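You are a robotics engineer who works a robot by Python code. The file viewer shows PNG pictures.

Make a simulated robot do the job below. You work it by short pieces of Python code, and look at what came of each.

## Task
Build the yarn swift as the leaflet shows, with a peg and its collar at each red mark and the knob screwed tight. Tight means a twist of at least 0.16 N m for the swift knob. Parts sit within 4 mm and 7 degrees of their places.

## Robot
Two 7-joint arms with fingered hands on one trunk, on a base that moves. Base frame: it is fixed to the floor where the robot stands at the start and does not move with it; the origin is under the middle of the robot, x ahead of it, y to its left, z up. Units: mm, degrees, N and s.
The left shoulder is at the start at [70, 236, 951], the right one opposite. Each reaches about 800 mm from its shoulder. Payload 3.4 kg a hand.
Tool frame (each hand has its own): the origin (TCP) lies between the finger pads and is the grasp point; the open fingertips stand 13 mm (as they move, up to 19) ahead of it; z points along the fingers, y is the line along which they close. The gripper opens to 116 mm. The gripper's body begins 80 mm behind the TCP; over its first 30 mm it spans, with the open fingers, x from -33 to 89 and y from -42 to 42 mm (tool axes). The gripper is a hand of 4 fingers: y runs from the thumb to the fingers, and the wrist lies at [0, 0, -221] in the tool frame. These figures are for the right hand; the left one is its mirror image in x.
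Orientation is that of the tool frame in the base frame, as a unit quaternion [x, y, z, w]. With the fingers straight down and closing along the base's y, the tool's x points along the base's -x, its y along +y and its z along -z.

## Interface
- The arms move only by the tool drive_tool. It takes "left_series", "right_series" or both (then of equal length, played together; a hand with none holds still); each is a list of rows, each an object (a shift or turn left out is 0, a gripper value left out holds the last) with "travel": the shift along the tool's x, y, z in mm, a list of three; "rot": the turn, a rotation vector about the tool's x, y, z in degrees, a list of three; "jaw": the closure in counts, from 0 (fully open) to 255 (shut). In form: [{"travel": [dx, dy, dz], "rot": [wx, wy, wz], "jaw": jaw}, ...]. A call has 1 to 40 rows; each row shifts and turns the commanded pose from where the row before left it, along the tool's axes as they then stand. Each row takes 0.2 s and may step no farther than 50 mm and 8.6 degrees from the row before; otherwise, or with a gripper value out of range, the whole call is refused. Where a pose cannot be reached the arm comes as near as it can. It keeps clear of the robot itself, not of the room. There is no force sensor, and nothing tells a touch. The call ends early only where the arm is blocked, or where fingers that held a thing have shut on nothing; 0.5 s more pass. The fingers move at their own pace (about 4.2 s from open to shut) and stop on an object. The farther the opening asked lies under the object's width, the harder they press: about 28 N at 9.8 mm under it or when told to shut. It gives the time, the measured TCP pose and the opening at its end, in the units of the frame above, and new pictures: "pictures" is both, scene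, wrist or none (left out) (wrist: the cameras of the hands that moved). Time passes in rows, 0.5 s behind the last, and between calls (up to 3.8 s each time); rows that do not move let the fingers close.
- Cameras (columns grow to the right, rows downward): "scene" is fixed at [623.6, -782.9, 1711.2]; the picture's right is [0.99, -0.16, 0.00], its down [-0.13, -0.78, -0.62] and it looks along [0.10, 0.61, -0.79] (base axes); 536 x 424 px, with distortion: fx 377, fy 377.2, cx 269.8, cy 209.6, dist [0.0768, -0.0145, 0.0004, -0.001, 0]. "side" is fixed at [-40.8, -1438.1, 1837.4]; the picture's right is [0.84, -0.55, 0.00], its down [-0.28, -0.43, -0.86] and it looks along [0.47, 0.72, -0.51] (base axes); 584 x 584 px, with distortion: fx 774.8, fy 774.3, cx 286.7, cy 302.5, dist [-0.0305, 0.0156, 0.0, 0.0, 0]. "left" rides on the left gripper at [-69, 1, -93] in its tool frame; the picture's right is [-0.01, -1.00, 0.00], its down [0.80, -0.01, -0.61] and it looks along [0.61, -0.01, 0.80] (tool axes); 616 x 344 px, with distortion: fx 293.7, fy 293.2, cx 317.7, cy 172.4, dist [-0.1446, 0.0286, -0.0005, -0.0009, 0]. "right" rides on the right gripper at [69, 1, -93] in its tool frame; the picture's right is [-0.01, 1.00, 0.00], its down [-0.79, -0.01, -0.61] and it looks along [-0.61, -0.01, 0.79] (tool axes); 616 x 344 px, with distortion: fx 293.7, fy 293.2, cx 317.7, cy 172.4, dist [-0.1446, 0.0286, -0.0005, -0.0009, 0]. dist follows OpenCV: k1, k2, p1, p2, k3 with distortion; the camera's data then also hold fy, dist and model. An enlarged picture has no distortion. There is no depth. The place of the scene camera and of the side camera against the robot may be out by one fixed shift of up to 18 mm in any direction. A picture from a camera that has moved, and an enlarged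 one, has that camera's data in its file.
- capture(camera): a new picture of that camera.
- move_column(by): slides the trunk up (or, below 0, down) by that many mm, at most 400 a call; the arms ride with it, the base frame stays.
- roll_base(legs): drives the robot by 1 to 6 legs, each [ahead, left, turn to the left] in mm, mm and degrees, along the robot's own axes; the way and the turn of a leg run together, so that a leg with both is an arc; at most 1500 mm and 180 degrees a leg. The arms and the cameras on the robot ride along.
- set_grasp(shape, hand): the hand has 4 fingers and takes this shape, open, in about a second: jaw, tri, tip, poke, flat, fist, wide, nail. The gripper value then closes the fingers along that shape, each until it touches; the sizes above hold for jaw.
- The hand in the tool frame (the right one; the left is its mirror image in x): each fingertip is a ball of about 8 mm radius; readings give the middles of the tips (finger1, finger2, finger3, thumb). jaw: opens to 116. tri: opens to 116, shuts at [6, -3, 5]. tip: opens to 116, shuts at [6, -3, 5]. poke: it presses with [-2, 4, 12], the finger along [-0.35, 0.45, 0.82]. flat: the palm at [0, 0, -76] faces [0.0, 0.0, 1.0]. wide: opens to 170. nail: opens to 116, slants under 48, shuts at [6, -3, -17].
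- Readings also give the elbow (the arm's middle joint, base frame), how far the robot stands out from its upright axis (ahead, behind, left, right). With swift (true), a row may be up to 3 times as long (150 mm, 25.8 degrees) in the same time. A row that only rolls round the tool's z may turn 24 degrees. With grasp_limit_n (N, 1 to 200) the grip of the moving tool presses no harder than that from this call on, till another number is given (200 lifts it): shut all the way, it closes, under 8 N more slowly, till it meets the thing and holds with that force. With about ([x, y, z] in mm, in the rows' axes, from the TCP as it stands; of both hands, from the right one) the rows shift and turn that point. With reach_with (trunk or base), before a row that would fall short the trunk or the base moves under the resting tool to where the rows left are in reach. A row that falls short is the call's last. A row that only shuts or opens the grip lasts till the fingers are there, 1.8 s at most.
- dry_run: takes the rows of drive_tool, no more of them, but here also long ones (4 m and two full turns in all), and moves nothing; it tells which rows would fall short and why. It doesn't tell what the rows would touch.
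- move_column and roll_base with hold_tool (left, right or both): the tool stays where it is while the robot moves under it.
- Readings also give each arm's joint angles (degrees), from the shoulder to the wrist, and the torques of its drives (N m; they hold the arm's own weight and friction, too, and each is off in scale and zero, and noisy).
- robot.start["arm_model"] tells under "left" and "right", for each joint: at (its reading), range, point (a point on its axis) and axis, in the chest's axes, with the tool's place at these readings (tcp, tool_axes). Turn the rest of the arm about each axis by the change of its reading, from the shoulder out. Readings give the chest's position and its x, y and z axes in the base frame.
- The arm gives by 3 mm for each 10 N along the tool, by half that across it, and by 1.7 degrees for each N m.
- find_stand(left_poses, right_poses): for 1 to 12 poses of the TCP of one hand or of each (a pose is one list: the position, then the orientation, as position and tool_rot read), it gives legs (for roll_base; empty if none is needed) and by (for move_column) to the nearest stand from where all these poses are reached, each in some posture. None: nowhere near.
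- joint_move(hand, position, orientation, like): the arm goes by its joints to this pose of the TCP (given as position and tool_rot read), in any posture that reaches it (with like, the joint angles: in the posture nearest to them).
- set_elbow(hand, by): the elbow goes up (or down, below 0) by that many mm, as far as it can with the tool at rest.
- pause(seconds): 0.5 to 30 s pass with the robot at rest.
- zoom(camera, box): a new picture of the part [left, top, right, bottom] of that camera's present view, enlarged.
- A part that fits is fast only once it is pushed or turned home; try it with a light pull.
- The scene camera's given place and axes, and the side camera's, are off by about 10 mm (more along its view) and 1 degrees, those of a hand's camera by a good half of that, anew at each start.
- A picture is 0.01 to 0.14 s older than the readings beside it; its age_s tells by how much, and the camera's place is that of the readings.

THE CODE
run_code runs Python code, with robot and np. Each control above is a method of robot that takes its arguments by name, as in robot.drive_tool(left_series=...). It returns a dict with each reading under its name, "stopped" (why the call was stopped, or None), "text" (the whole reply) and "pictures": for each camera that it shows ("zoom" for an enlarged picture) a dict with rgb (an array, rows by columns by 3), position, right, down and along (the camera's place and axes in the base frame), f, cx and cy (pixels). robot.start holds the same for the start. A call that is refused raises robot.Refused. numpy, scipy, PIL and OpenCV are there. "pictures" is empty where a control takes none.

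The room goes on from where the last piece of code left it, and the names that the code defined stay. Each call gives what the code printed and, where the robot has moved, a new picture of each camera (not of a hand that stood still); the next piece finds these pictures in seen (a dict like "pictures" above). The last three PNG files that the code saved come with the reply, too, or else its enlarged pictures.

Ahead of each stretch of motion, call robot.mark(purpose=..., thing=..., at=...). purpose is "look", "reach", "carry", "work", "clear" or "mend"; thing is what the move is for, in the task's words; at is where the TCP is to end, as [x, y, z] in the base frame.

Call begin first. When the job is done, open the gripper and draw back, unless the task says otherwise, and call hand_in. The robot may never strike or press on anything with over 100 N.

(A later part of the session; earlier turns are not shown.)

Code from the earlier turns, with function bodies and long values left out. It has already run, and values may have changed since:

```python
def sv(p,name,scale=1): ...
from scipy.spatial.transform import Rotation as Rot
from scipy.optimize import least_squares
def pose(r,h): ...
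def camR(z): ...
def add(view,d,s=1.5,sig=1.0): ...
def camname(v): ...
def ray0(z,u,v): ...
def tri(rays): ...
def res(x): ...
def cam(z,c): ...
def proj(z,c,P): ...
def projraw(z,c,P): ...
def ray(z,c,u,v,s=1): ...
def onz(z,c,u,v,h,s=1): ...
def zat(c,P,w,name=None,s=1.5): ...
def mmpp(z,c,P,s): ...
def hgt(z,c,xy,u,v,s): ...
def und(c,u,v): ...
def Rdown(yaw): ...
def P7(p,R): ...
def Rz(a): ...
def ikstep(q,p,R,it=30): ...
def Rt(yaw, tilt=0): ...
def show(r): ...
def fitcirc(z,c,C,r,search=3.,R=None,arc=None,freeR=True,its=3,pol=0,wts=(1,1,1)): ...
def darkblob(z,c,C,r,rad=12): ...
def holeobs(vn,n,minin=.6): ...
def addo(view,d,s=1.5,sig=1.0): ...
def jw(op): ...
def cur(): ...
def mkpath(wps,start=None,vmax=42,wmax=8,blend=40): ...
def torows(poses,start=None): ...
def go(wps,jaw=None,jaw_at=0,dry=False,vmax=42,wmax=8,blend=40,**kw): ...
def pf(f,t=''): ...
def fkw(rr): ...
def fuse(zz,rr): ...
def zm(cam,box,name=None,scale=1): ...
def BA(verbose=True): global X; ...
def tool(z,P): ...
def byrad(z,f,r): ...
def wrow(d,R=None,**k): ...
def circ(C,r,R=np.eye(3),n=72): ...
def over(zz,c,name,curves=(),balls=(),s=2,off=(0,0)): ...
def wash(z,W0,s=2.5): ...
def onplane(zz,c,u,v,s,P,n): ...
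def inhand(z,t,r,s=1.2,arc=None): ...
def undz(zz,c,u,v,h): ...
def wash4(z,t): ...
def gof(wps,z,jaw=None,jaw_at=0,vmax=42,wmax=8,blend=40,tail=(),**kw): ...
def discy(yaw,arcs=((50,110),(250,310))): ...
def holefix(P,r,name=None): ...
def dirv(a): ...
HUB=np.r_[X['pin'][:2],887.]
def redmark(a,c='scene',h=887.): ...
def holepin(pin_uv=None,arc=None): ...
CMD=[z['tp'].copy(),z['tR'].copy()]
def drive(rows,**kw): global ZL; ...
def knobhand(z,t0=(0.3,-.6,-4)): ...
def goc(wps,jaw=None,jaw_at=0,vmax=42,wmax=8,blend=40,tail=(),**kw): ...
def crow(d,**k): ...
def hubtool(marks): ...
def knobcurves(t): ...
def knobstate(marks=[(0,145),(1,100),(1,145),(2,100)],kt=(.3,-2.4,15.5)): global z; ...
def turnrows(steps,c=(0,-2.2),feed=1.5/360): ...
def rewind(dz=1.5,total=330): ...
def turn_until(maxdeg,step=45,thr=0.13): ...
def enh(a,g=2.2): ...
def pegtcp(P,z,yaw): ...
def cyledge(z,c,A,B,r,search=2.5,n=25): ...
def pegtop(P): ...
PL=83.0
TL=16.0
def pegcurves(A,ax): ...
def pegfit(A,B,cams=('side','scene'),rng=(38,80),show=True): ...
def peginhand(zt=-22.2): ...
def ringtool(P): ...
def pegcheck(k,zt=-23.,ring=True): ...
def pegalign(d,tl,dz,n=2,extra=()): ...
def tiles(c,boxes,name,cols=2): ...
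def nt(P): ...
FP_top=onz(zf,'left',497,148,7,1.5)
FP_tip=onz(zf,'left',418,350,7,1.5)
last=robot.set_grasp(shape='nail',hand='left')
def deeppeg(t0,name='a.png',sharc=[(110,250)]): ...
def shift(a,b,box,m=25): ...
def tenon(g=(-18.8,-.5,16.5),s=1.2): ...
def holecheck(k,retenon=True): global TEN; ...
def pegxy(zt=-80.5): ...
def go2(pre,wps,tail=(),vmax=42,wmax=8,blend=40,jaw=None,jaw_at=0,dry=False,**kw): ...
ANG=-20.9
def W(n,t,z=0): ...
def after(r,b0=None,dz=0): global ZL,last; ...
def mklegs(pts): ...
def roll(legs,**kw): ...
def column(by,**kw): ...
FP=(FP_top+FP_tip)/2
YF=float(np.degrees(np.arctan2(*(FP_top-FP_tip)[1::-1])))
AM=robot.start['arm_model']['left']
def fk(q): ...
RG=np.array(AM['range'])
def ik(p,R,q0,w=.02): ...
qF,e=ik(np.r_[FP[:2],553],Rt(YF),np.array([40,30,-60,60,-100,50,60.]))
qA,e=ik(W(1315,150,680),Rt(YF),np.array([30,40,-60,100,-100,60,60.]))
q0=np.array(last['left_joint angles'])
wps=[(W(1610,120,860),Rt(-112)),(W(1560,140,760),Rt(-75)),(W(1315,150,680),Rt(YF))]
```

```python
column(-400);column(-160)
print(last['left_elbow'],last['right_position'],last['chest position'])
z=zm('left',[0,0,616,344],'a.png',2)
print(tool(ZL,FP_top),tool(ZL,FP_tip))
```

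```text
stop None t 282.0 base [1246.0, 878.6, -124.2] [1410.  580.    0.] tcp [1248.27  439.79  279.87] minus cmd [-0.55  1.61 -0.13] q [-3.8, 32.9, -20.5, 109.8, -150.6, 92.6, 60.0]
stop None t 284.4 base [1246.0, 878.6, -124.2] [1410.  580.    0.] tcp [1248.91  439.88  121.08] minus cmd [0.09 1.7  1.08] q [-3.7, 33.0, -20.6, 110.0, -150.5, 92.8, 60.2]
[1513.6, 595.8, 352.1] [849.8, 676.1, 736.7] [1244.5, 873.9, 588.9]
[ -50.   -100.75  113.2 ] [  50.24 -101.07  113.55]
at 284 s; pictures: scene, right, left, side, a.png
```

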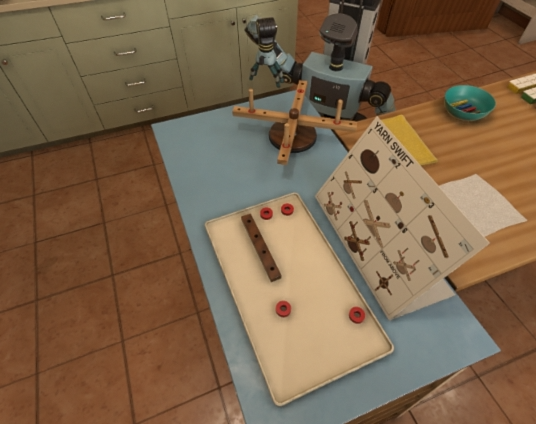

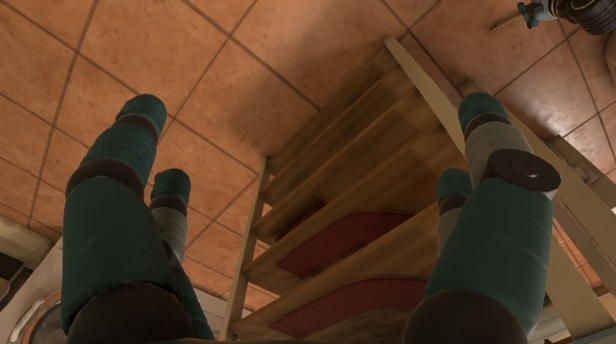

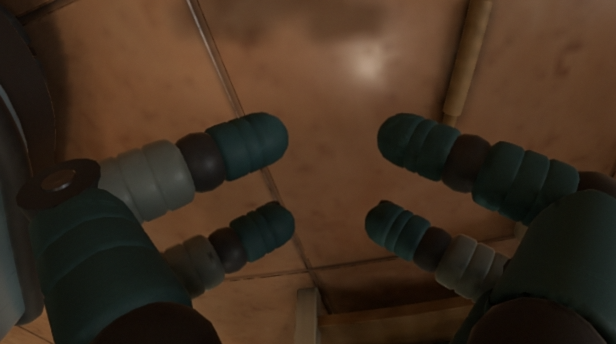

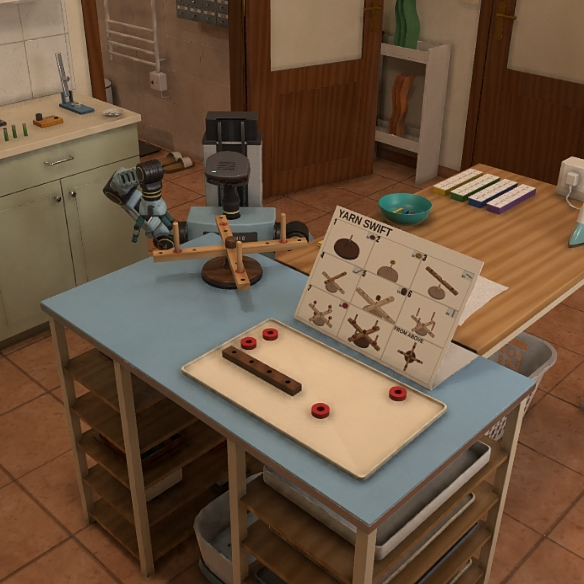

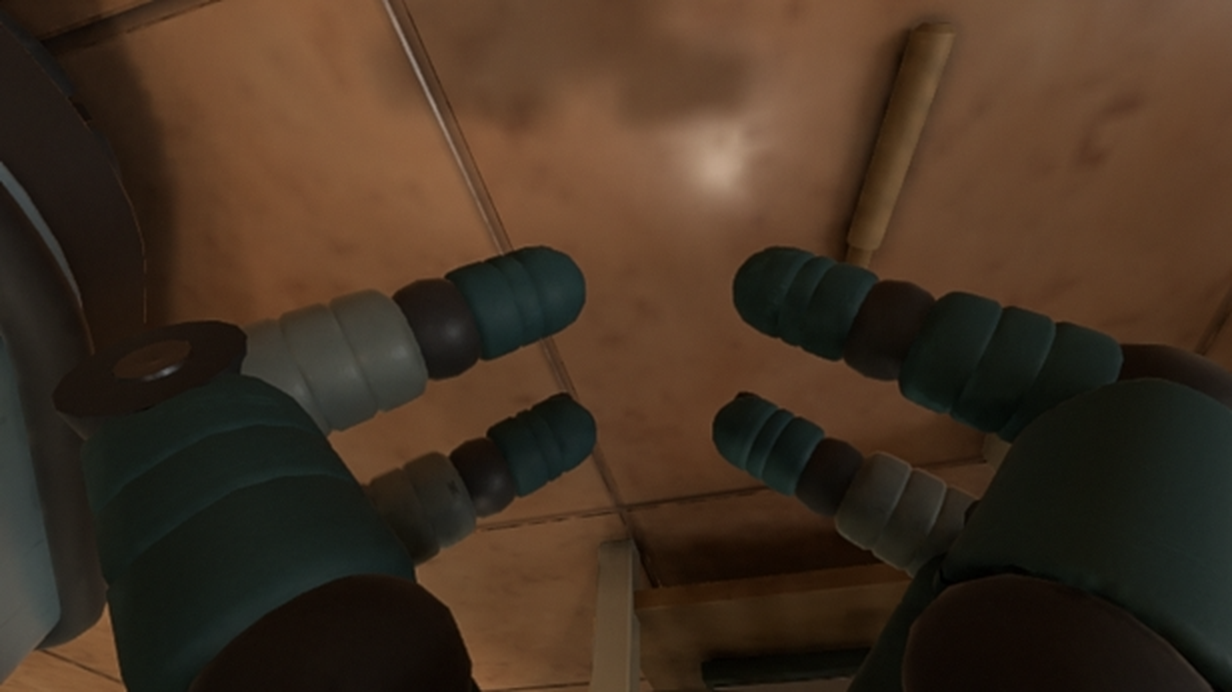

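```python
A=onz(z,'left',937,25,7,2);B=onz(z,'left',863,243,7,2);print(A,B,np.linalg.norm(A-B),tool(z,A),tool(z,B))
zz=zat('left',(A+B)/2,240);e=cyledge(zz,'left',A+(B-A)*.08,A+(B-A)*.92,7,3);print(e)
ax=(e['B']-e['A']);ax[2]=0;ax/=np.linalg.norm(ax)
YF=float(np.degrees(np.arctan2(-ax[1],-ax[0])));print(YF)
T=B-47*ax;T[2]=16;T=T-(ZL['tp']-CMD[0])
robot.mark(purpose='mend',thing='fallen peg',at=[float(T[0]),float(T[1]),-7.])
go2([],[(T+[0,0,30],Rt(YF)),(T,Rt(YF))],blend=25,vmax=36)
z=zm('left',[130,40,530,344],'a.png',2.5)
print(tool(ZL,A),tool(ZL,B))
```

```text
[1296.19  337.53    7.  ] [1212.85  341.14    7.  ] 83.4165159719483 [ -50.48 -101.81  113.19] [  32.93 -100.49  113.5 ]
{'u': array([ 0.04,  0.89, -0.46]), 'a': np.float64(0.3453430156934096), 'b': np.float64(0.01253114882511098), 'r': np.float64(7.091465657096573), 'inl': np.float64(1.0), 'A': array([1289.53,  338.13,    6.84]), 'B': array([1219.51,  340.86,    6.99]), 'o': array([1312.63,  442.42,  211.91])}
-2.2370198492219964
stop None t 286.4 p [1258.4  339.5   15.1] yaw -2.29 z [-0.0019, 0.006, -1.0] open 25.9 
  q [15.0, 27.8, -27.4, 66.7, -146.6, 71.6, 43.4] tau [11.53, 2.07, 2.06, 1.98, -0.28, 0.16, 0.01]
   ["left joints allow a turn about the tool's z of: [230.0, -140.0]"]
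  fused [1257.89  339.33   14.93] minus cmd [-1.83  1.72  0.01] [ 0.33  0.11 -0.02]
7 [[-18.6, 21.1, -17.8], [19.0, 21.6, -18.2], [19.1, -21.5, -17.3], [-19.1, -21.2, -16.9]]
[-38.35  -0.34   7.84] [45.07 -0.01  8.03]
at 286 s; pictures: scene, left, side, a.png
```

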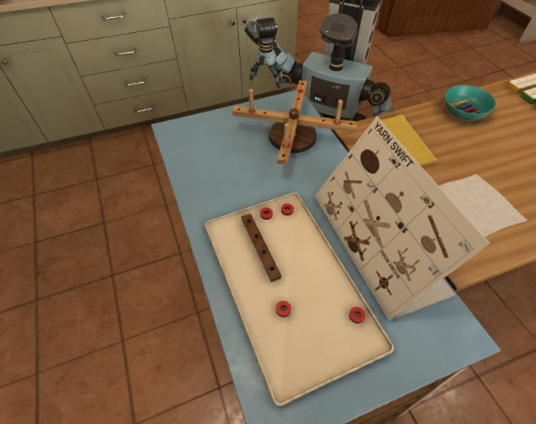

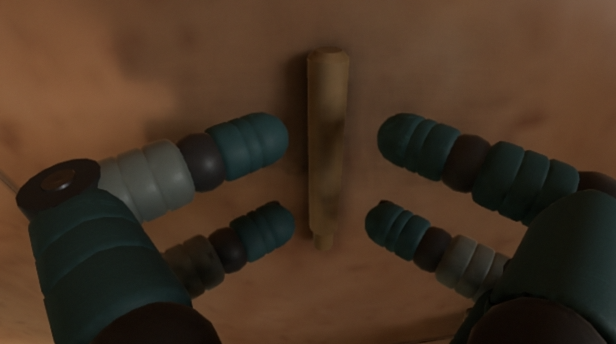

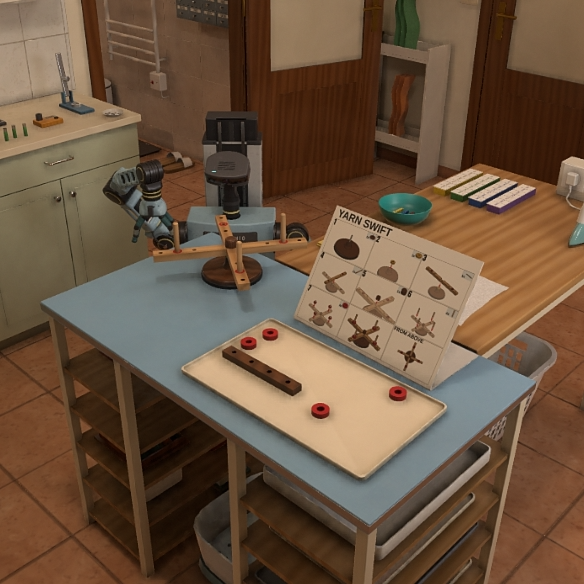

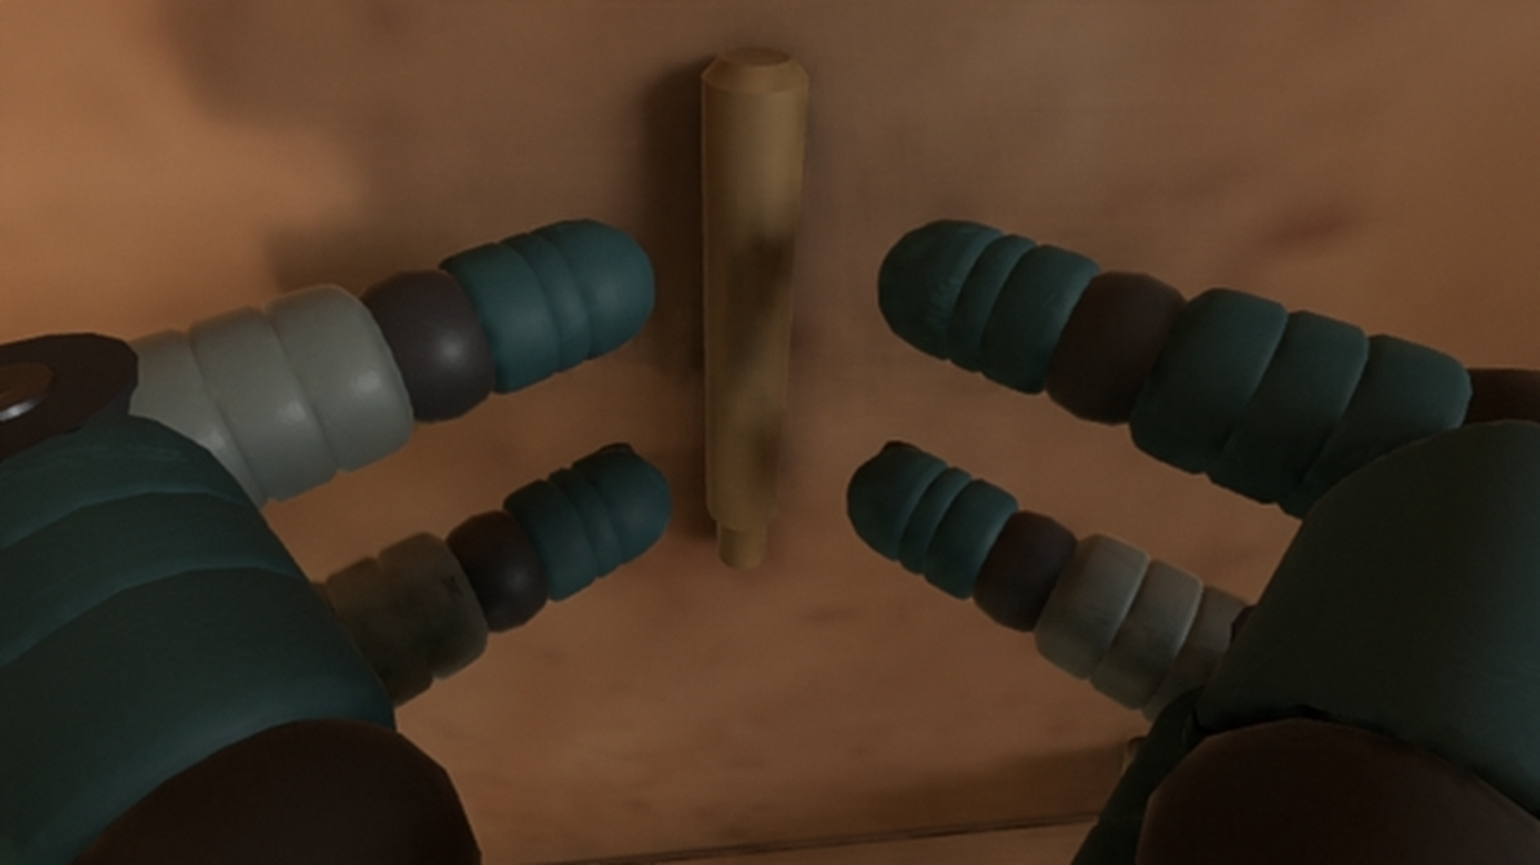

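```python
def lyingpeg(zc,x0=-33,x1=42,s=2.5):
    w=lambda t:ZL['tp']+ZL['tR']@np.array(t,float)
    z=zm('left',[130,40,530,344]);e=cyledge(z,'left',w([x0,0,zc]),w([x1,0,zc]),7,s,n=40);o=tool(z,e['o']);k=7.06/e['r']
    a=o+(tool(z,e['A'])-o)*k;b=o+(tool(z,e['B'])-o)*k;print('peg',a,b,'r %.2f inl %.2f'%(e['r'],e['inl']));return a,b
a,b=lyingpeg(8)
dy=float((a[1]+b[1])/2)
drive([dict(travel=[-1,dy,5]),dict(travel=[0,0,8]),dict(travel=[0,0,6]),dict(travel=[0,0,4])]);print(last['left_fingertips'])
a,b=lyingpeg(-15)
z=zm('left',[130,40,530,344],'a.png',2.5)
```

```text
peg [-32.72   1.39   8.98] [42.96  1.69  8.99] r 7.00 inl 0.75
stop None t 287.6 p [1260.1  339.8   -8.5] yaw -2.29 z [-0.0019, 0.004, -1.0] open 25.9 
  q [16.2, 25.8, -28.4, 60.3, -146.9, 67.2, 41.6] tau [9.71, 2.6, 1.61, 1.66, -0.32, 0.17, 0.07]
   ["left joints allow a turn about the tool's z of: [230.0, -140.0]"]
  fused [1260.07  339.84   -8.15] minus cmd [-0.71  0.73 -0.07] [0.22 0.07 0.06]
[[-18.6, 21.1, -17.8], [19.0, 21.6, -18.2], [19.1, -21.5, -17.3], [-19.1, -21.2, -16.9]]
peg [-32.98  -0.09 -14.96] [ 42.07   0.03 -14.95] r 7.06 inl 0.91
at 288 s; pictures: scene, left, side, a.png
```

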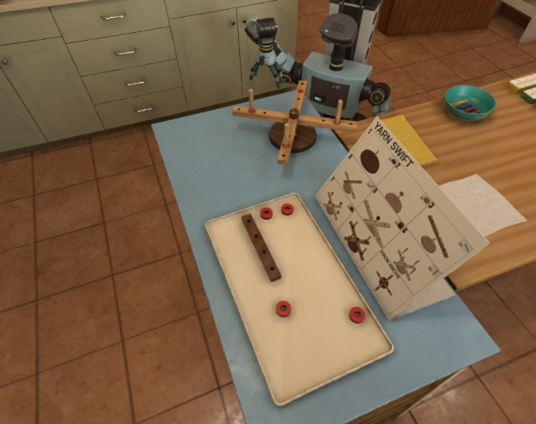

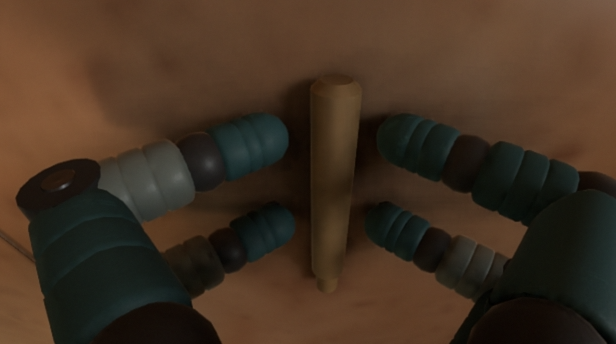

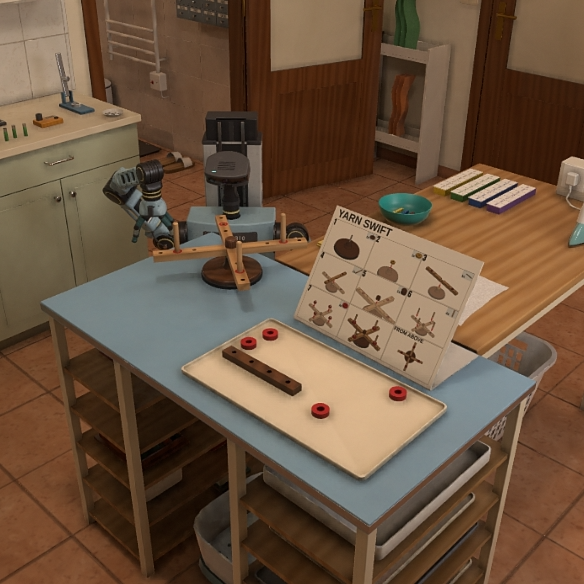

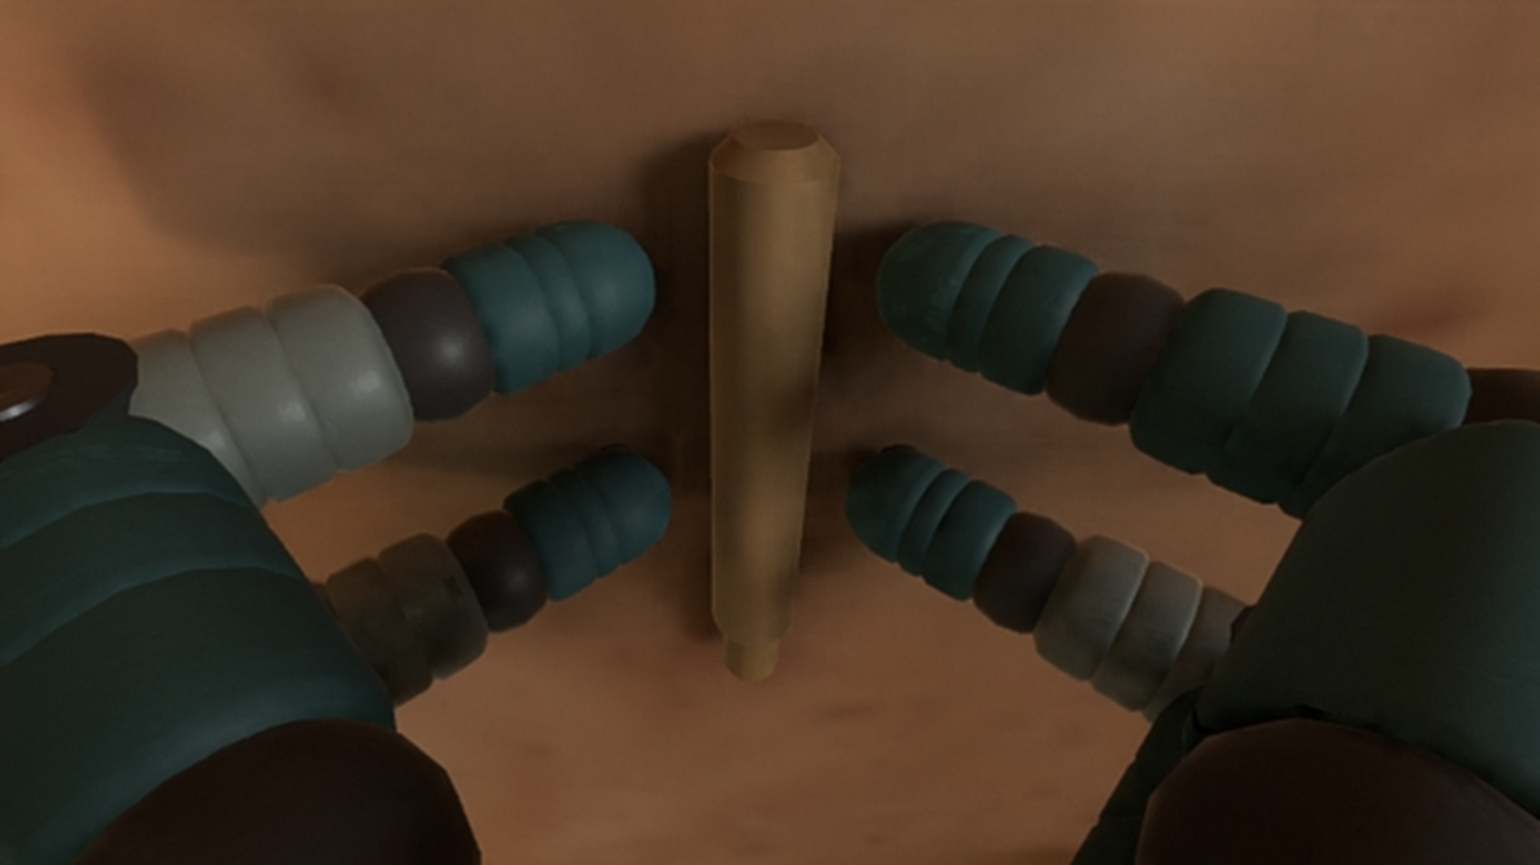

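```python
drive([dict(travel=[0,0,1.],jaw=255),dict(jaw=255)],grasp_limit_n=5);print(last['left_fingertips'])
a,b=lyingpeg(-15)
z=zm('left',[130,40,530,344],'a.png',2)
if abs(last['left_fingertips'][0][1])<15:
    drive([dict(travel=[0,0,-a]) for a in(4,8,8)]);print(last['left_fingertips'])
    z=zm('left',[130,40,530,344],'b.png',2)
    a,b=lyingpeg(-15)
    zr=zat('right',ZL['tp']+[0,0,15],103,'c.png',2)
```

```text
stop None t 288.5 p [1260.3  339.5   -8.6] yaw -2.29 z [0.0, 0.002, -1.0] open 9.8 
  q [16.2, 25.8, -28.4, 60.2, -147.0, 67.1, 41.7] tau [7.23, 1.77, 1.06, 1.27, 0.16, 0.52, 0.01]
   ["left joints allow a turn about the tool's z of: [230.0, -140.0]"]
  fused [1259.7   339.95   -9.23] minus cmd [-1.08  0.85 -0.15] [0.08 0.04 0.01]
[[-19.2, 14.7, -17.3], [18.8, 13.1, -16.6], [19.2, -13.2, -17.5], [-19.5, -12.9, -17.3]]
peg [-32.94   1.32 -14.77] [ 42.2   -0.07 -14.86] r 7.05 inl 0.61
stop None t 290.2 p [1260.7  341.3    8.4] yaw -2.29 z [-0.0019, 0.004, -1.0] open 11.1 
  q [14.8, 27.9, -27.9, 66.0, -146.3, 70.4, 43.3] tau [11.59, 2.26, 2.14, 1.85, -0.13, 0.16, -0.02]
   ["left joints allow a turn about the tool's z of: [230.0, -140.0]"]
  fused [1260.43  341.42    8.44] minus cmd [-0.35  2.31 -2.48] [0.18 0.06 0.05]
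[[-19.3, 12.4, -17.8], [19.0, 13.6, -18.0], [19.4, -13.4, -18.4], [-19.0, -11.5, -19.2]]
peg [-32.2    0.75 -12.93] [ 44.79  -0.72 -13.02] r 6.88 inl 0.57
at 290 s; pictures: scene, left, side, a.png, b.png, c.png
```

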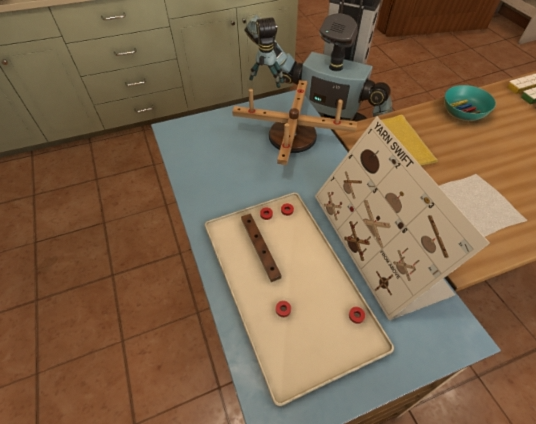

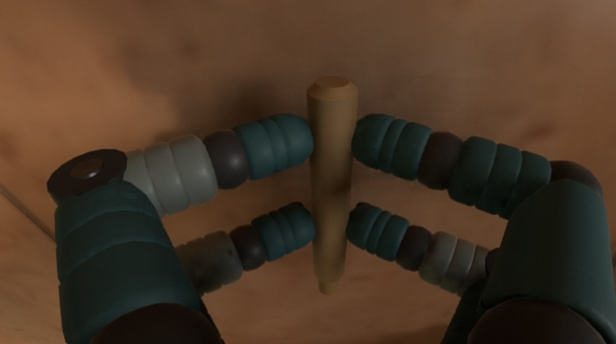

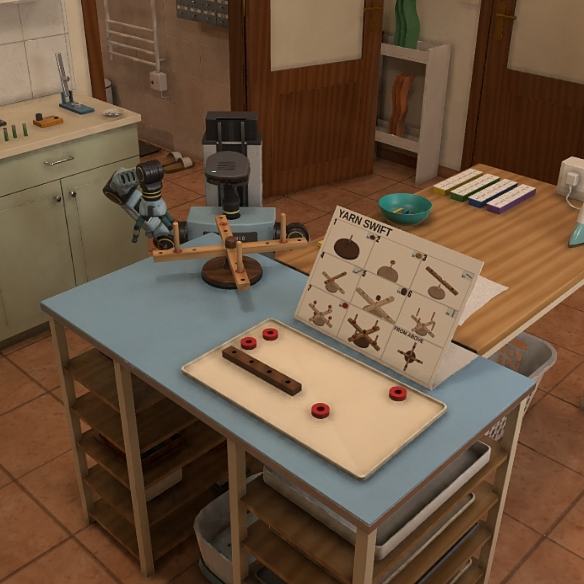

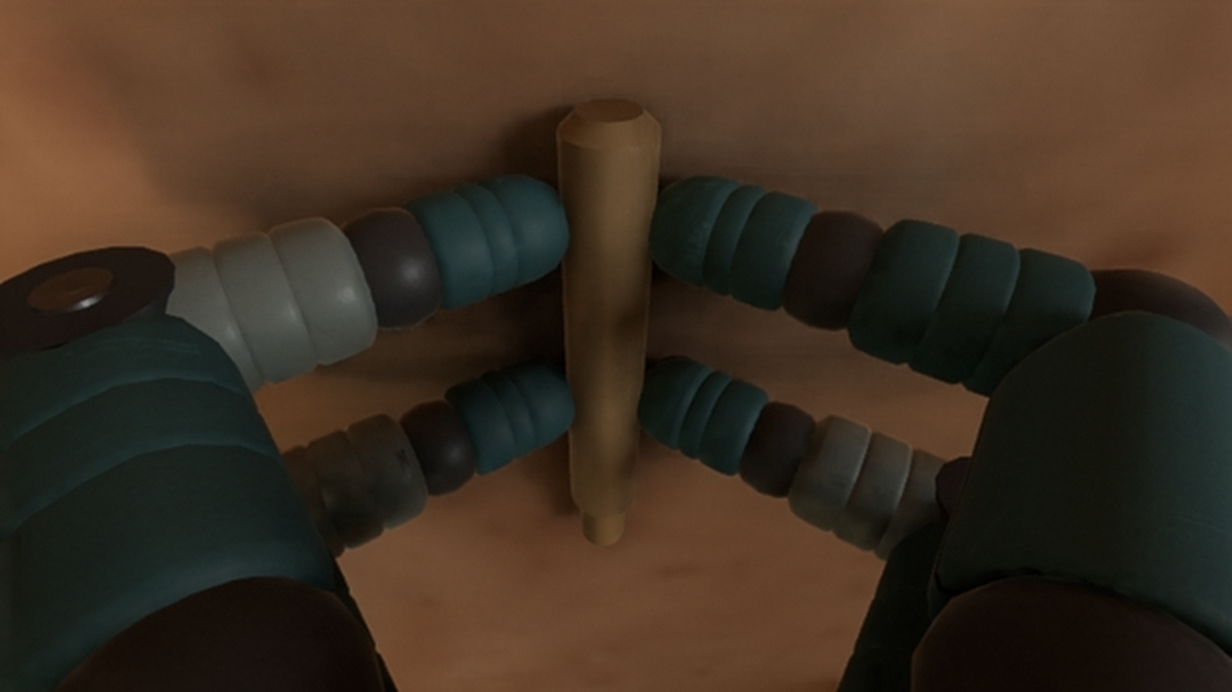

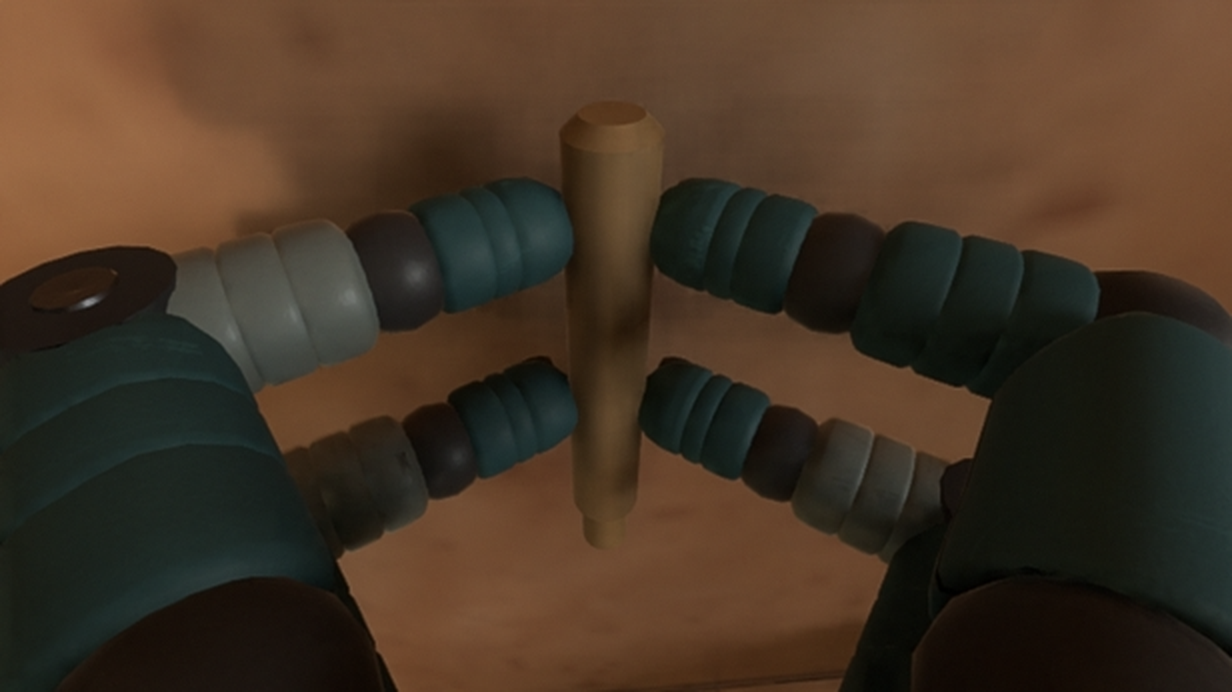

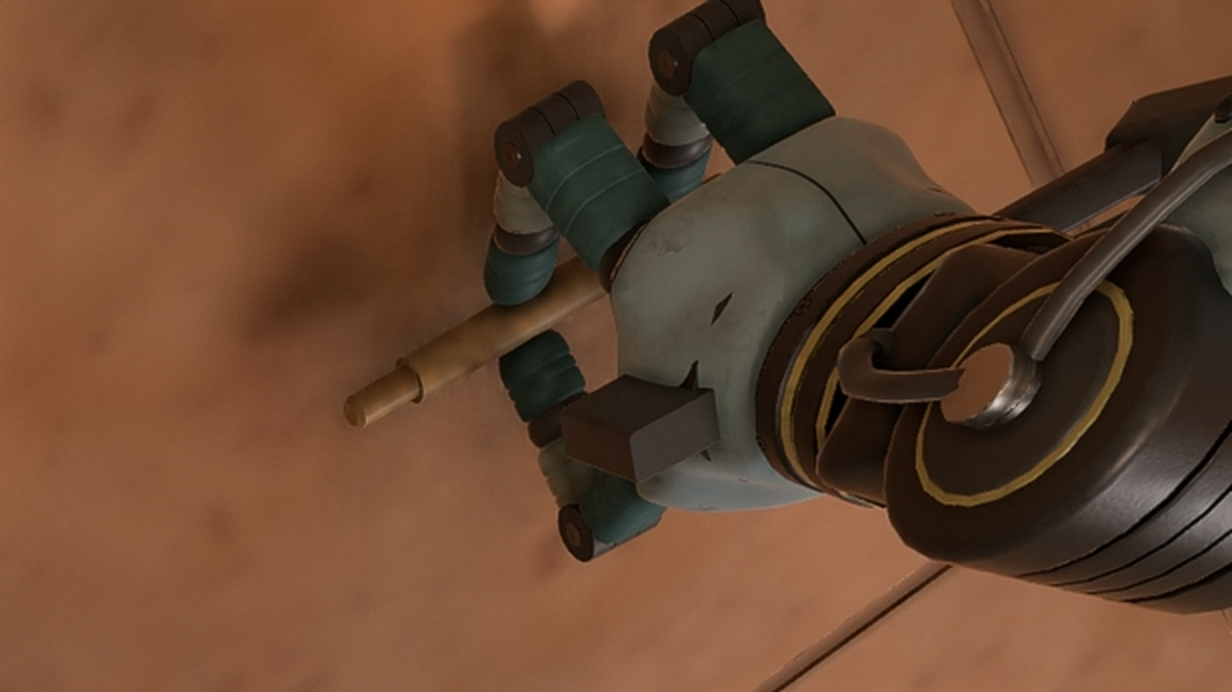

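```python
robot.mark(purpose='mend',thing='fallen peg',at=[910,349,933])
go2([dict(travel=[0,0,-8])],[(W(1300,175,130),Rt(-60))],vmax=24,wmax=7)
print(nt(np.array(last['left_elbow'])))
a,b=lyingpeg(-15)
assert 9<last['left_opening']<14
column(280);column(280)
print(last['left_fingertips'])
z=zm('left',[130,40,530,344],'a.png',2)
a1=redmark(ANG+90,'scene');a3=redmark(ANG+90,'side')
```

```text
stop None t 293.2 p [1227.8  461.9  130.6] yaw -60.00 z [0.001, 0.0017, -1.0] open 11.0 
  q [8.7, 44.6, -40.6, 112.6, -141.3, 87.7, 18.4] tau [8.94, 2.23, 3.65, 1.95, -0.08, 0.29, 0.02]
   ["left joints allow a turn about the tool's z of: [210.0, -170.0]"]
  fused [1227.44  461.46  130.71] minus cmd [-1.21  2.24  0.71] [ 0.12 -0.03  0.01]
12 [[-19.3, 12.4, -17.8], [19.0, 13.6, -18.0], [19.4, -13.4, -18.4], [-19.0, -11.5, -19.2]]
[1600.  189.  385.]
peg [-32.65   0.86 -14.07] [ 43.2   -0.6  -14.17] r 6.98 inl 0.66
stop None t 297.2 base [1246.0, 878.6, -124.2] [1410.  580.    0.] tcp [1227.07  460.61  410.45] minus cmd [-1.58  1.38  0.45] q [8.2, 44.4, -40.0, 112.7, -141.5, 87.9, 18.2]
stop None t 301.2 base [1246.0, 878.6, -124.2] [1410.  580.    0.] tcp [1228.07  460.06  690.41] minus cmd [-0.58  0.83  0.41] q [8.3, 44.4, -40.2, 112.7, -141.5, 87.8, 18.3]
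[[-19.3, 12.4, -17.8], [18.7, 11.8, -18.9], [18.4, -12.8, -19.2], [-18.9, -12.6, -17.9]]
red scene 69.1 (array([924.81, 353.2 , 887.  ]), 12.35, 1.0)
   angle 69.15 dist 144.95
red side 69.1 (array([924.78, 353.26, 887.  ]), 12.41, 1.0)
   angle 69.17 dist 145.01
at 301 s; pictures: scene, right, left, side, a.png
```

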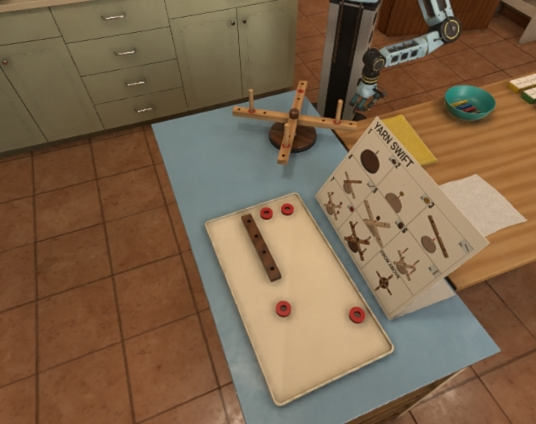

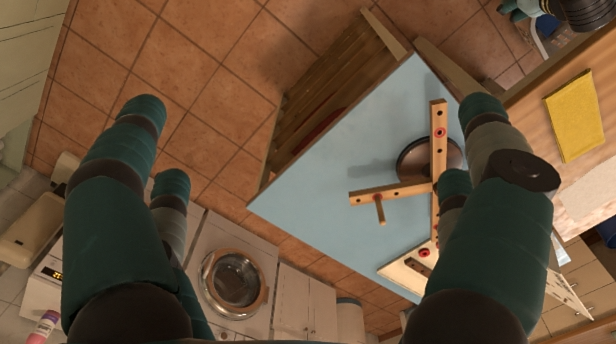

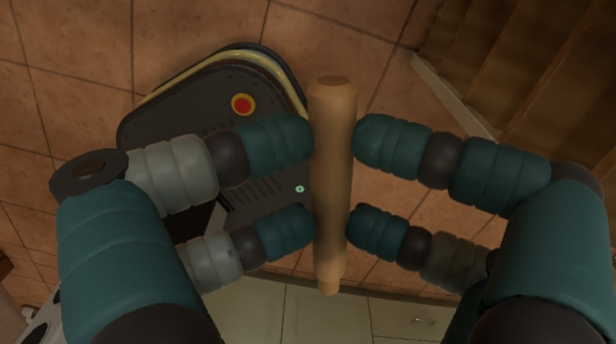

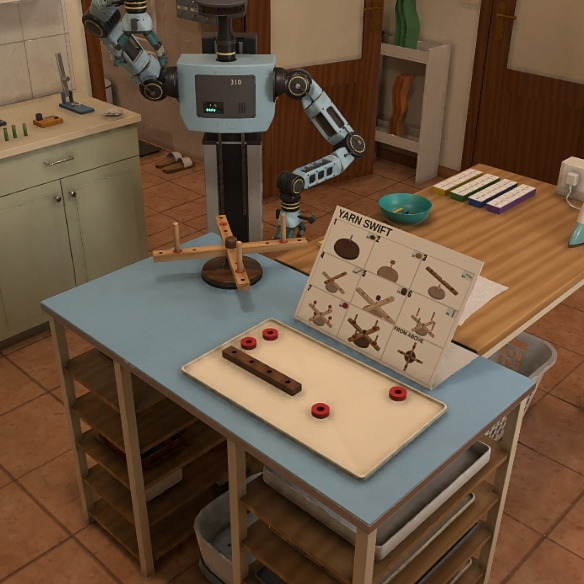

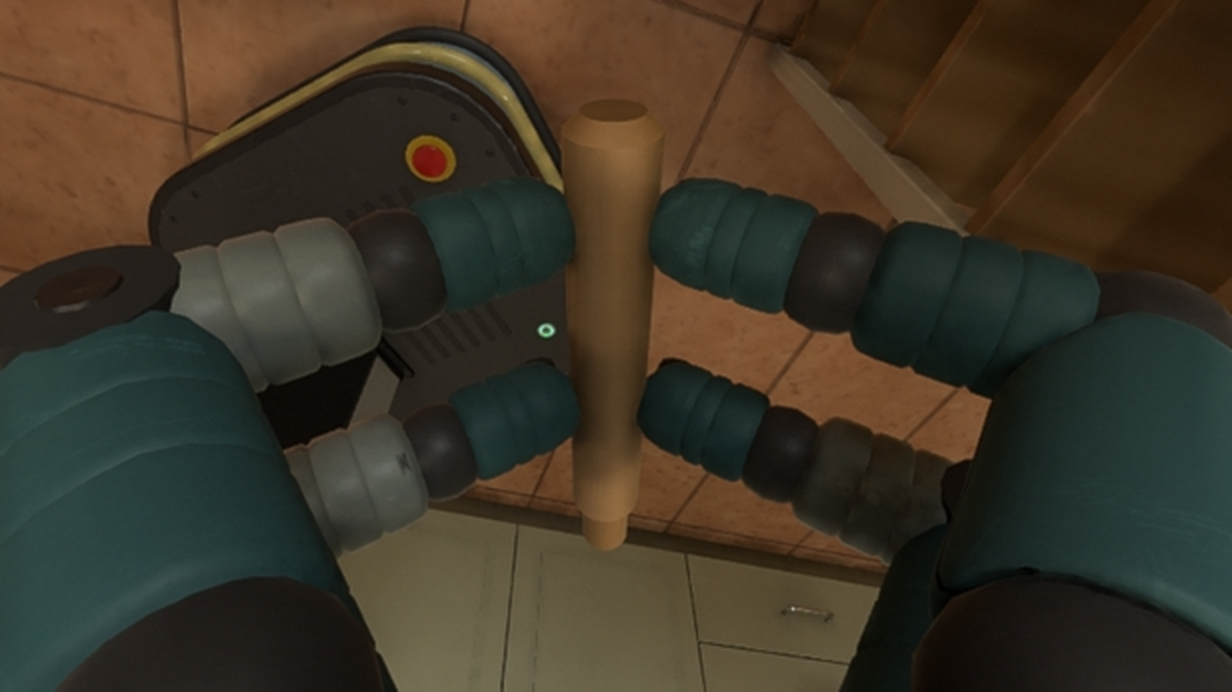

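```python
ANG=-20.84;H={k:HUB+145*dirv(ANG+90*k) for k in range(4)}
RX=np.array([[0,0,1.],[1,0,0],[0,1,0]])  # circle axes: y, z ; normal x
def hpeg(g=(-36.5,.85,-15.)):
    w=lambda t:ZL['tp']+ZL['tR']@np.array(t,float)
    z=zat('left',w(g),110);f=fitcirc(z,'left',w(g),4.5,2.5,R=z['tR']@RX);f=fitcirc(z,'left',f['C'],4.5,1,R=z['tR']@RX);A=tool(z,byrad(z,f,4.5))
    z2=zm('left',[130,40,530,344]);e=cyledge(z2,'left',w(A+[4,0,0]),w(A+[80,-1.5,0]),7,1.5,n=40);b=tool(z,e['B'])
    z3=zat('left',w(A+[92,-1.7,0]),103);best=None
    for dz in(-1.5,0,1.5):
        g_=fitcirc(z3,'left',w([A[0]+PL+TL-1.5,A[1]+(b[1]-A[1])*97.5/80,A[2]+dz]),5,1.2,R=z['tR']@RX,arc=[(200,340)],freeR=False)
        if g_ and (best is None or g_['inl']>best['inl']): best=g_
    B=tool(z,best['C']);ax=(B-A)/np.linalg.norm(B-A);print('top',A,'r %.2f inl %.2f'%(f['r'],f['inl']),'tenon end',B,'inl %.2f'%best['inl'])
    over(z2,'left','c.png',pegcurves(w(A),z['tR']@ax),s=2.5);return A,ax
A,ax=hpeg()
YH=-152.
RH=Rt(YH,90)@Rot.from_rotvec(np.cross(np.r_[1,ax[1],0],[1,0,0])).as_matrix()
TIP=A+ax*(PL+TL);print(TIP,RH@ax)
T=H[1]+[0,0,7]-RH@TIP
wp=lambda n_,t_,z_,R:(W(n_,t_,z_)+221*R[:,2],R)
wps=[wp(1275,195,1010,Rt(-110,22)),wp(1225,200,1075,Rt(-140,62)),(T+[15,8,55],RH),(T+[0,0,25],RH),(T,RH)]
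for p,R in mkpath(wps,start=(CMD[0],CMD[1]),vmax=30,wmax=7,blend=50)[::2]: print(nt(p),'tip',nt(p+R@TIP),'knuckles',nt(p+R@[19,75,-35]),nt(p+R@[19,-75,-35]))
go2([],wps,tail=[dict(travel=[24,0,0]),dict(travel=[0,0,-60])],vmax=30,wmax=7,blend=50,dry=True)
```

```text
top [-35.1    0.58 -12.63] r 4.28 inl 0.98 tenon end [ 62.4   -1.07 -12.78] inl 0.70
[ 63.89  -1.1  -12.79] [ 0.  0. -1.]
[1297.  173.  695.] tip [1279.  234.  707.] knuckles [1364.  211.  729.] [1220.  172.  730.]
[1282.  162.  719.] tip [1276.  227.  726.] knuckles [1356.  190.  750.] [1207.  179.  755.]
[1264.  150.  749.] tip [1273.  214.  749.] knuckles [1343.  164.  776.] [1195.  186.  783.]
[1246.  137.  779.] tip [1268.  198.  772.] knuckles [1327.  136.  804.] [1187.  191.  809.]
[1220.  127.  812.] tip [1254.  181.  799.] knuckles [1300.  111.  836.] [1175.  194.  837.]
[1179.  121.  853.] tip [1217.  168.  828.] knuckles [1259.   98.  869.] [1146.  197.  874.]
[1135.  118.  893.] tip [1175.  156.  859.] knuckles [1213.   86.  902.] [1115.  199.  909.]
[1092.  114.  934.] tip [1131.  143.  890.] knuckles [1166.   74.  937.] [1083.  198.  942.]
[1052.  115.  968.] tip [1086.  134.  916.] knuckles [1120.   66.  966.] [1054.  200.  967.]
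[1015.  127.  993.] tip [1040.  137.  934.] knuckles [1078.   70.  983.] [1025.  210.  983.]
[ 991.  136. 1004.] tip [1003.  139.  940.] knuckles [1045.   72.  986.] [1005.  217.  984.]
[968. 136. 968.] tip [980. 139. 904.] knuckles [1021.   72.  950.] [982. 217. 948.]
26 left hand would fall short: row 17, 18, 19, 20, 21, 22, 23, 24, 25, 26 (row 17: joint 5 at its end (1 is at the shoulder); short by 7.0 mm and 2.0 degrees; another posture of the arm reaches the last pose; with reach_with the robot looks for a place from which the rows are in reach)
left fingertips at the last pose, as now bent (base frame): [[988.0, 373.0, 954.0], [989.0, 374.0, 916.0], [977.0, 396.0, 916.0], [976.0, 396.0, 954.0]]
at 301 s; pictures: scene, side, c.png
```

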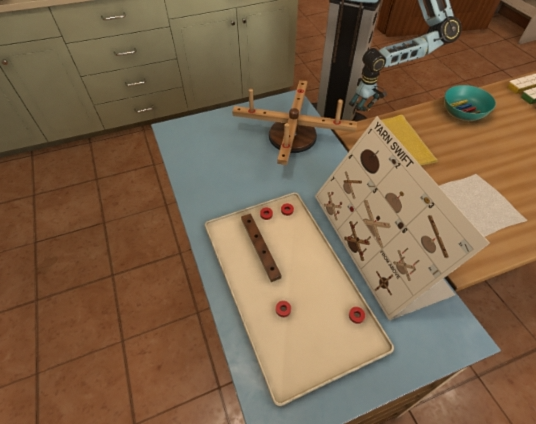

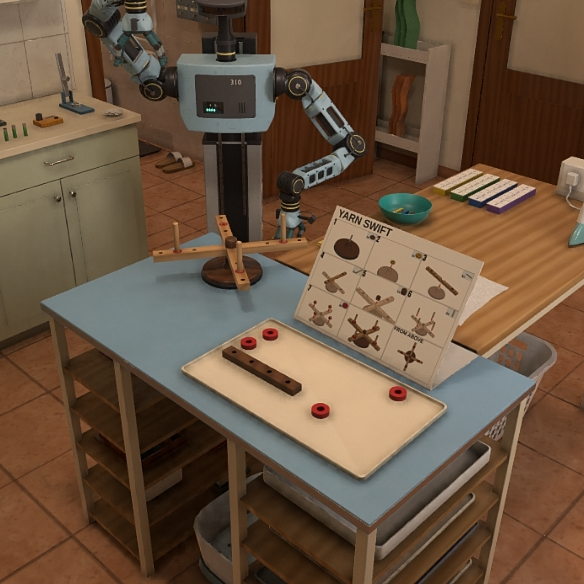

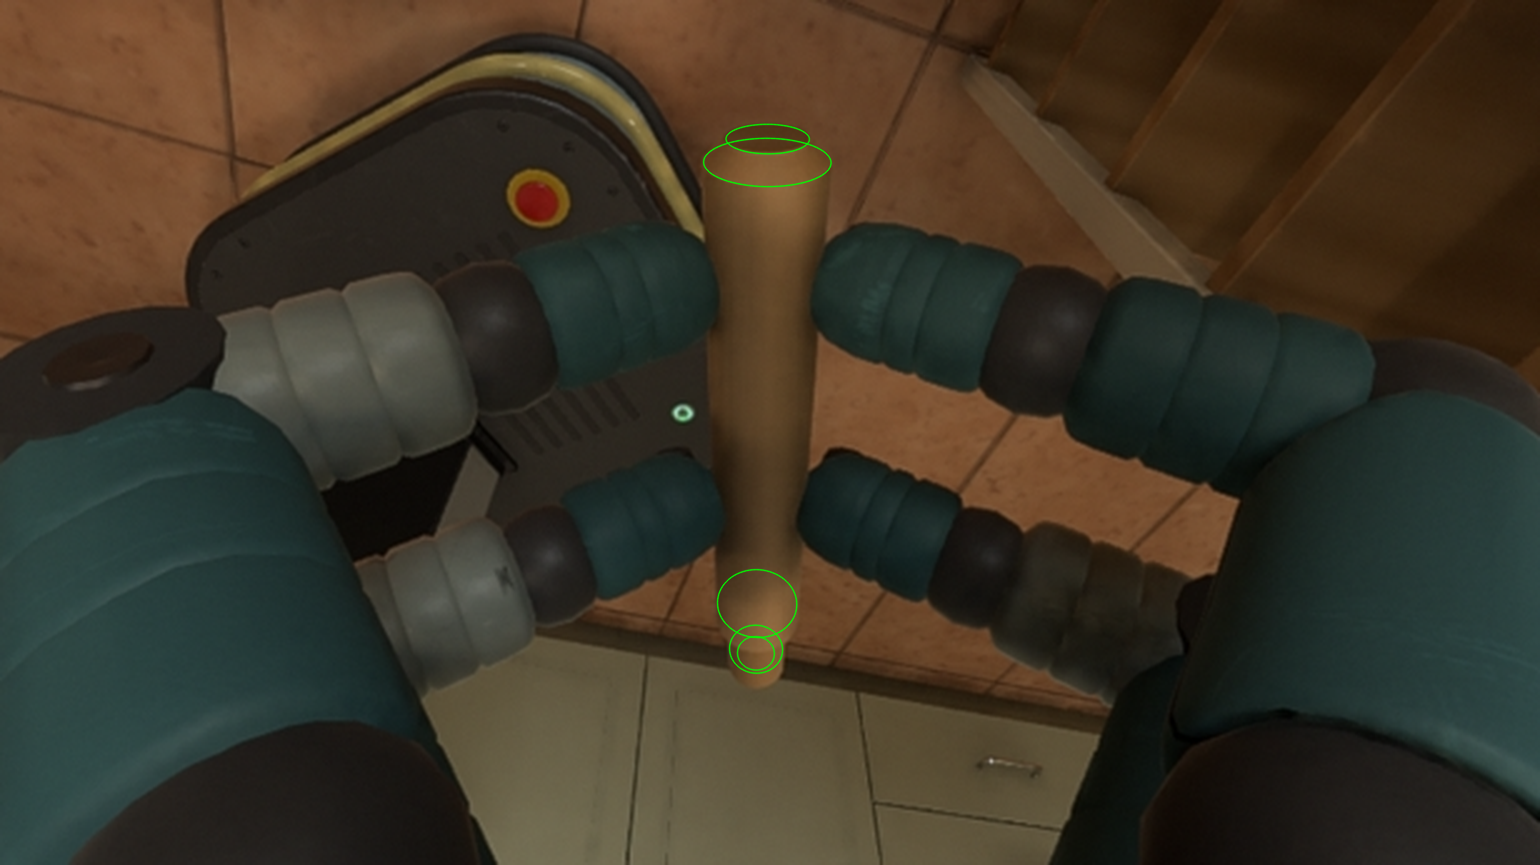

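```python
A=np.array([-35.8,.7,-14.8]);ax=np.array([97.5,-1.8,-.6]);ax/=np.linalg.norm(ax);TIP=A+ax*(PL+TL)
def plan(YH):
    RH=Rt(YH,90)@Rot.from_rotvec(np.cross(ax,[1,0,0])).as_matrix();T=H[1]+[0,0,7]-RH@TIP
    return RH,T,[wp(1280,170,1000,Rt(-122,18)),wp(1240,130,1065,Rt(YH+12,60)),(T+[0,0,55]-15*dirv(YH),RH),(T+[0,0,25],RH),(T,RH)]
for YH in(-170,-178,-186,-195):
    RH,T,wps=plan(YH);q=np.array(last['left_joint angles'])
    for p,R in mkpath(wps,start=(CMD[0],CMD[1]),vmax=30,wmax=7,blend=50): q,e=ik(p,R,q)
    print(YH,np.round(q),'elbow',nt(fk(q)[2][3]),'wrist',nt(fk(q)[2][5]))
    go2([],wps,tail=[dict(travel=[24,0,0]),dict(travel=[0,0,-60])],vmax=30,wmax=7,blend=50,dry=True)
```

```text
-170 [  42.   35.  -60.   91. -139.   -2.  -80.] elbow [1490.  139.  982.] wrist [1186.  129.  956.]
28 every row is in reach
left fingertips at the last pose, as now bent (base frame): [[989.0, 352.0, 953.0], [989.0, 353.0, 915.0], [985.0, 377.0, 914.0], [984.0, 378.0, 952.0]]
-178 [  29.   22.  -33.   85.  -75.   27. -162.] elbow [1473.  192.  933.] wrist [1183.  100.  956.]
29 every row is in reach
left fingertips at the last pose, as now bent (base frame): [[988.0, 343.0, 953.0], [988.0, 344.0, 915.0], [988.0, 369.0, 914.0], [987.0, 369.0, 952.0]]
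-186 [  31.   19.  -29.   78.  -70.   40. -168.] elbow [1455.  193.  936.] wrist [1175.   73.  956.]
30 every row is in reach
left fingertips at the last pose, as now bent (base frame): [[986.0, 335.0, 953.0], [986.0, 335.0, 915.0], [989.0, 360.0, 914.0], [988.0, 361.0, 952.0]]
-195 [  34.   11.  -19.   67.  -75.   58. -172.] elbow [1420.  205.  941.] wrist [1163.   43.  956.]
31 every row is in reach
left fingertips at the last pose, as now bent (base frame): [[982.0, 325.0, 953.0], [983.0, 325.0, 915.0], [989.0, 350.0, 914.0], [989.0, 350.0, 952.0]]
at 301 s; pictures: scene, side
```

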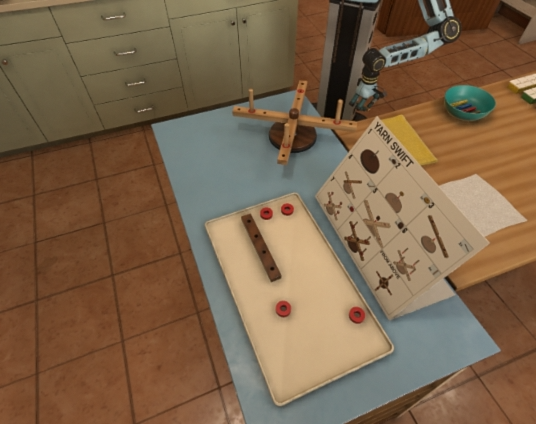

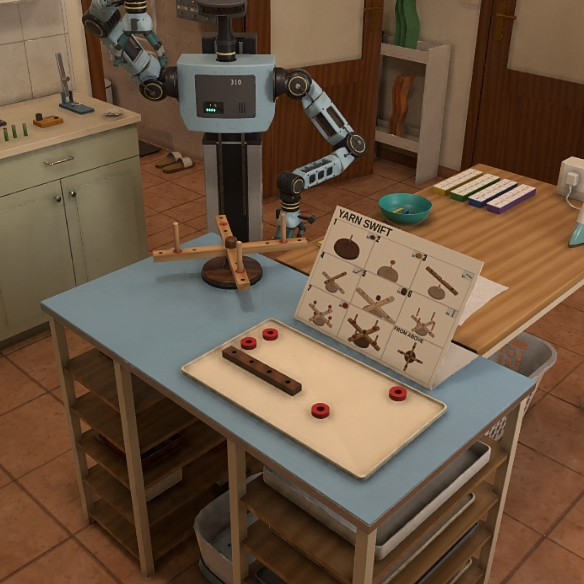

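```python
YH=-177.;RH,T,wps=plan(YH)
pts=[TIP,A,[19,78,-30],[19,-78,-30],[-19,78,-30],[-19,-78,-30],[-89,0,-85],[45,0,-110]]
mn=1e9
for p,R in mkpath(wps,start=(CMD[0],CMD[1]),vmax=30,wmax=7,blend=50):
    for s in pts:
        n_,t_,z_=nt(p+R@np.array(s,float));mn=min(mn,np.hypot(max(t_-11,0),max(z_-800,0)),np.hypot(max(n_-1045,0),max(z_-800,0)))
print('clearance',mn);assert mn>35
robot.mark(purpose='carry',thing='peg',at=[float(T[0]),float(T[1]),934.])
go2([],wps,vmax=30,wmax=7,blend=50)
print(nt(np.array(last['left_elbow'])))
z=zm('left',[250,210,400,330],'a.png',1.5)
zs=zat('side',H[1]+[0,0,45],70,'b.png',1.7)
zc=zat('scene',H[1]+[0,0,45],70,'c.png',1.7)
```

```text
clearance 61.09828148156051
stop None t 307.7 p [907.8 353.6 958.1] yaw -176.75 z [-0.9983, -0.0565, 0.0103] open 10.8 
  q [30.8, 26.0, -39.0, 87.0, -68.6, 20.6, -162.6] tau [15.49, 0.54, 3.53, 2.62, 0.11, -0.06, 0.07]
   ["left joints allow a turn about the tool's z of: [10.0, -360.0]"]
  fused [907.74 352.37 957.18] minus cmd [-2.05 -0.13 -0.11] [0.33 0.19 0.2 ]
27 [[-19.3, 12.4, -17.8], [18.1, 13.0, -17.8], [18.7, -13.0, -18.2], [-18.9, -12.6, -17.9]]
[1477.  179.  944.]
at 308 s; pictures: scene, left, side, a.png, b.png, c.png
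```

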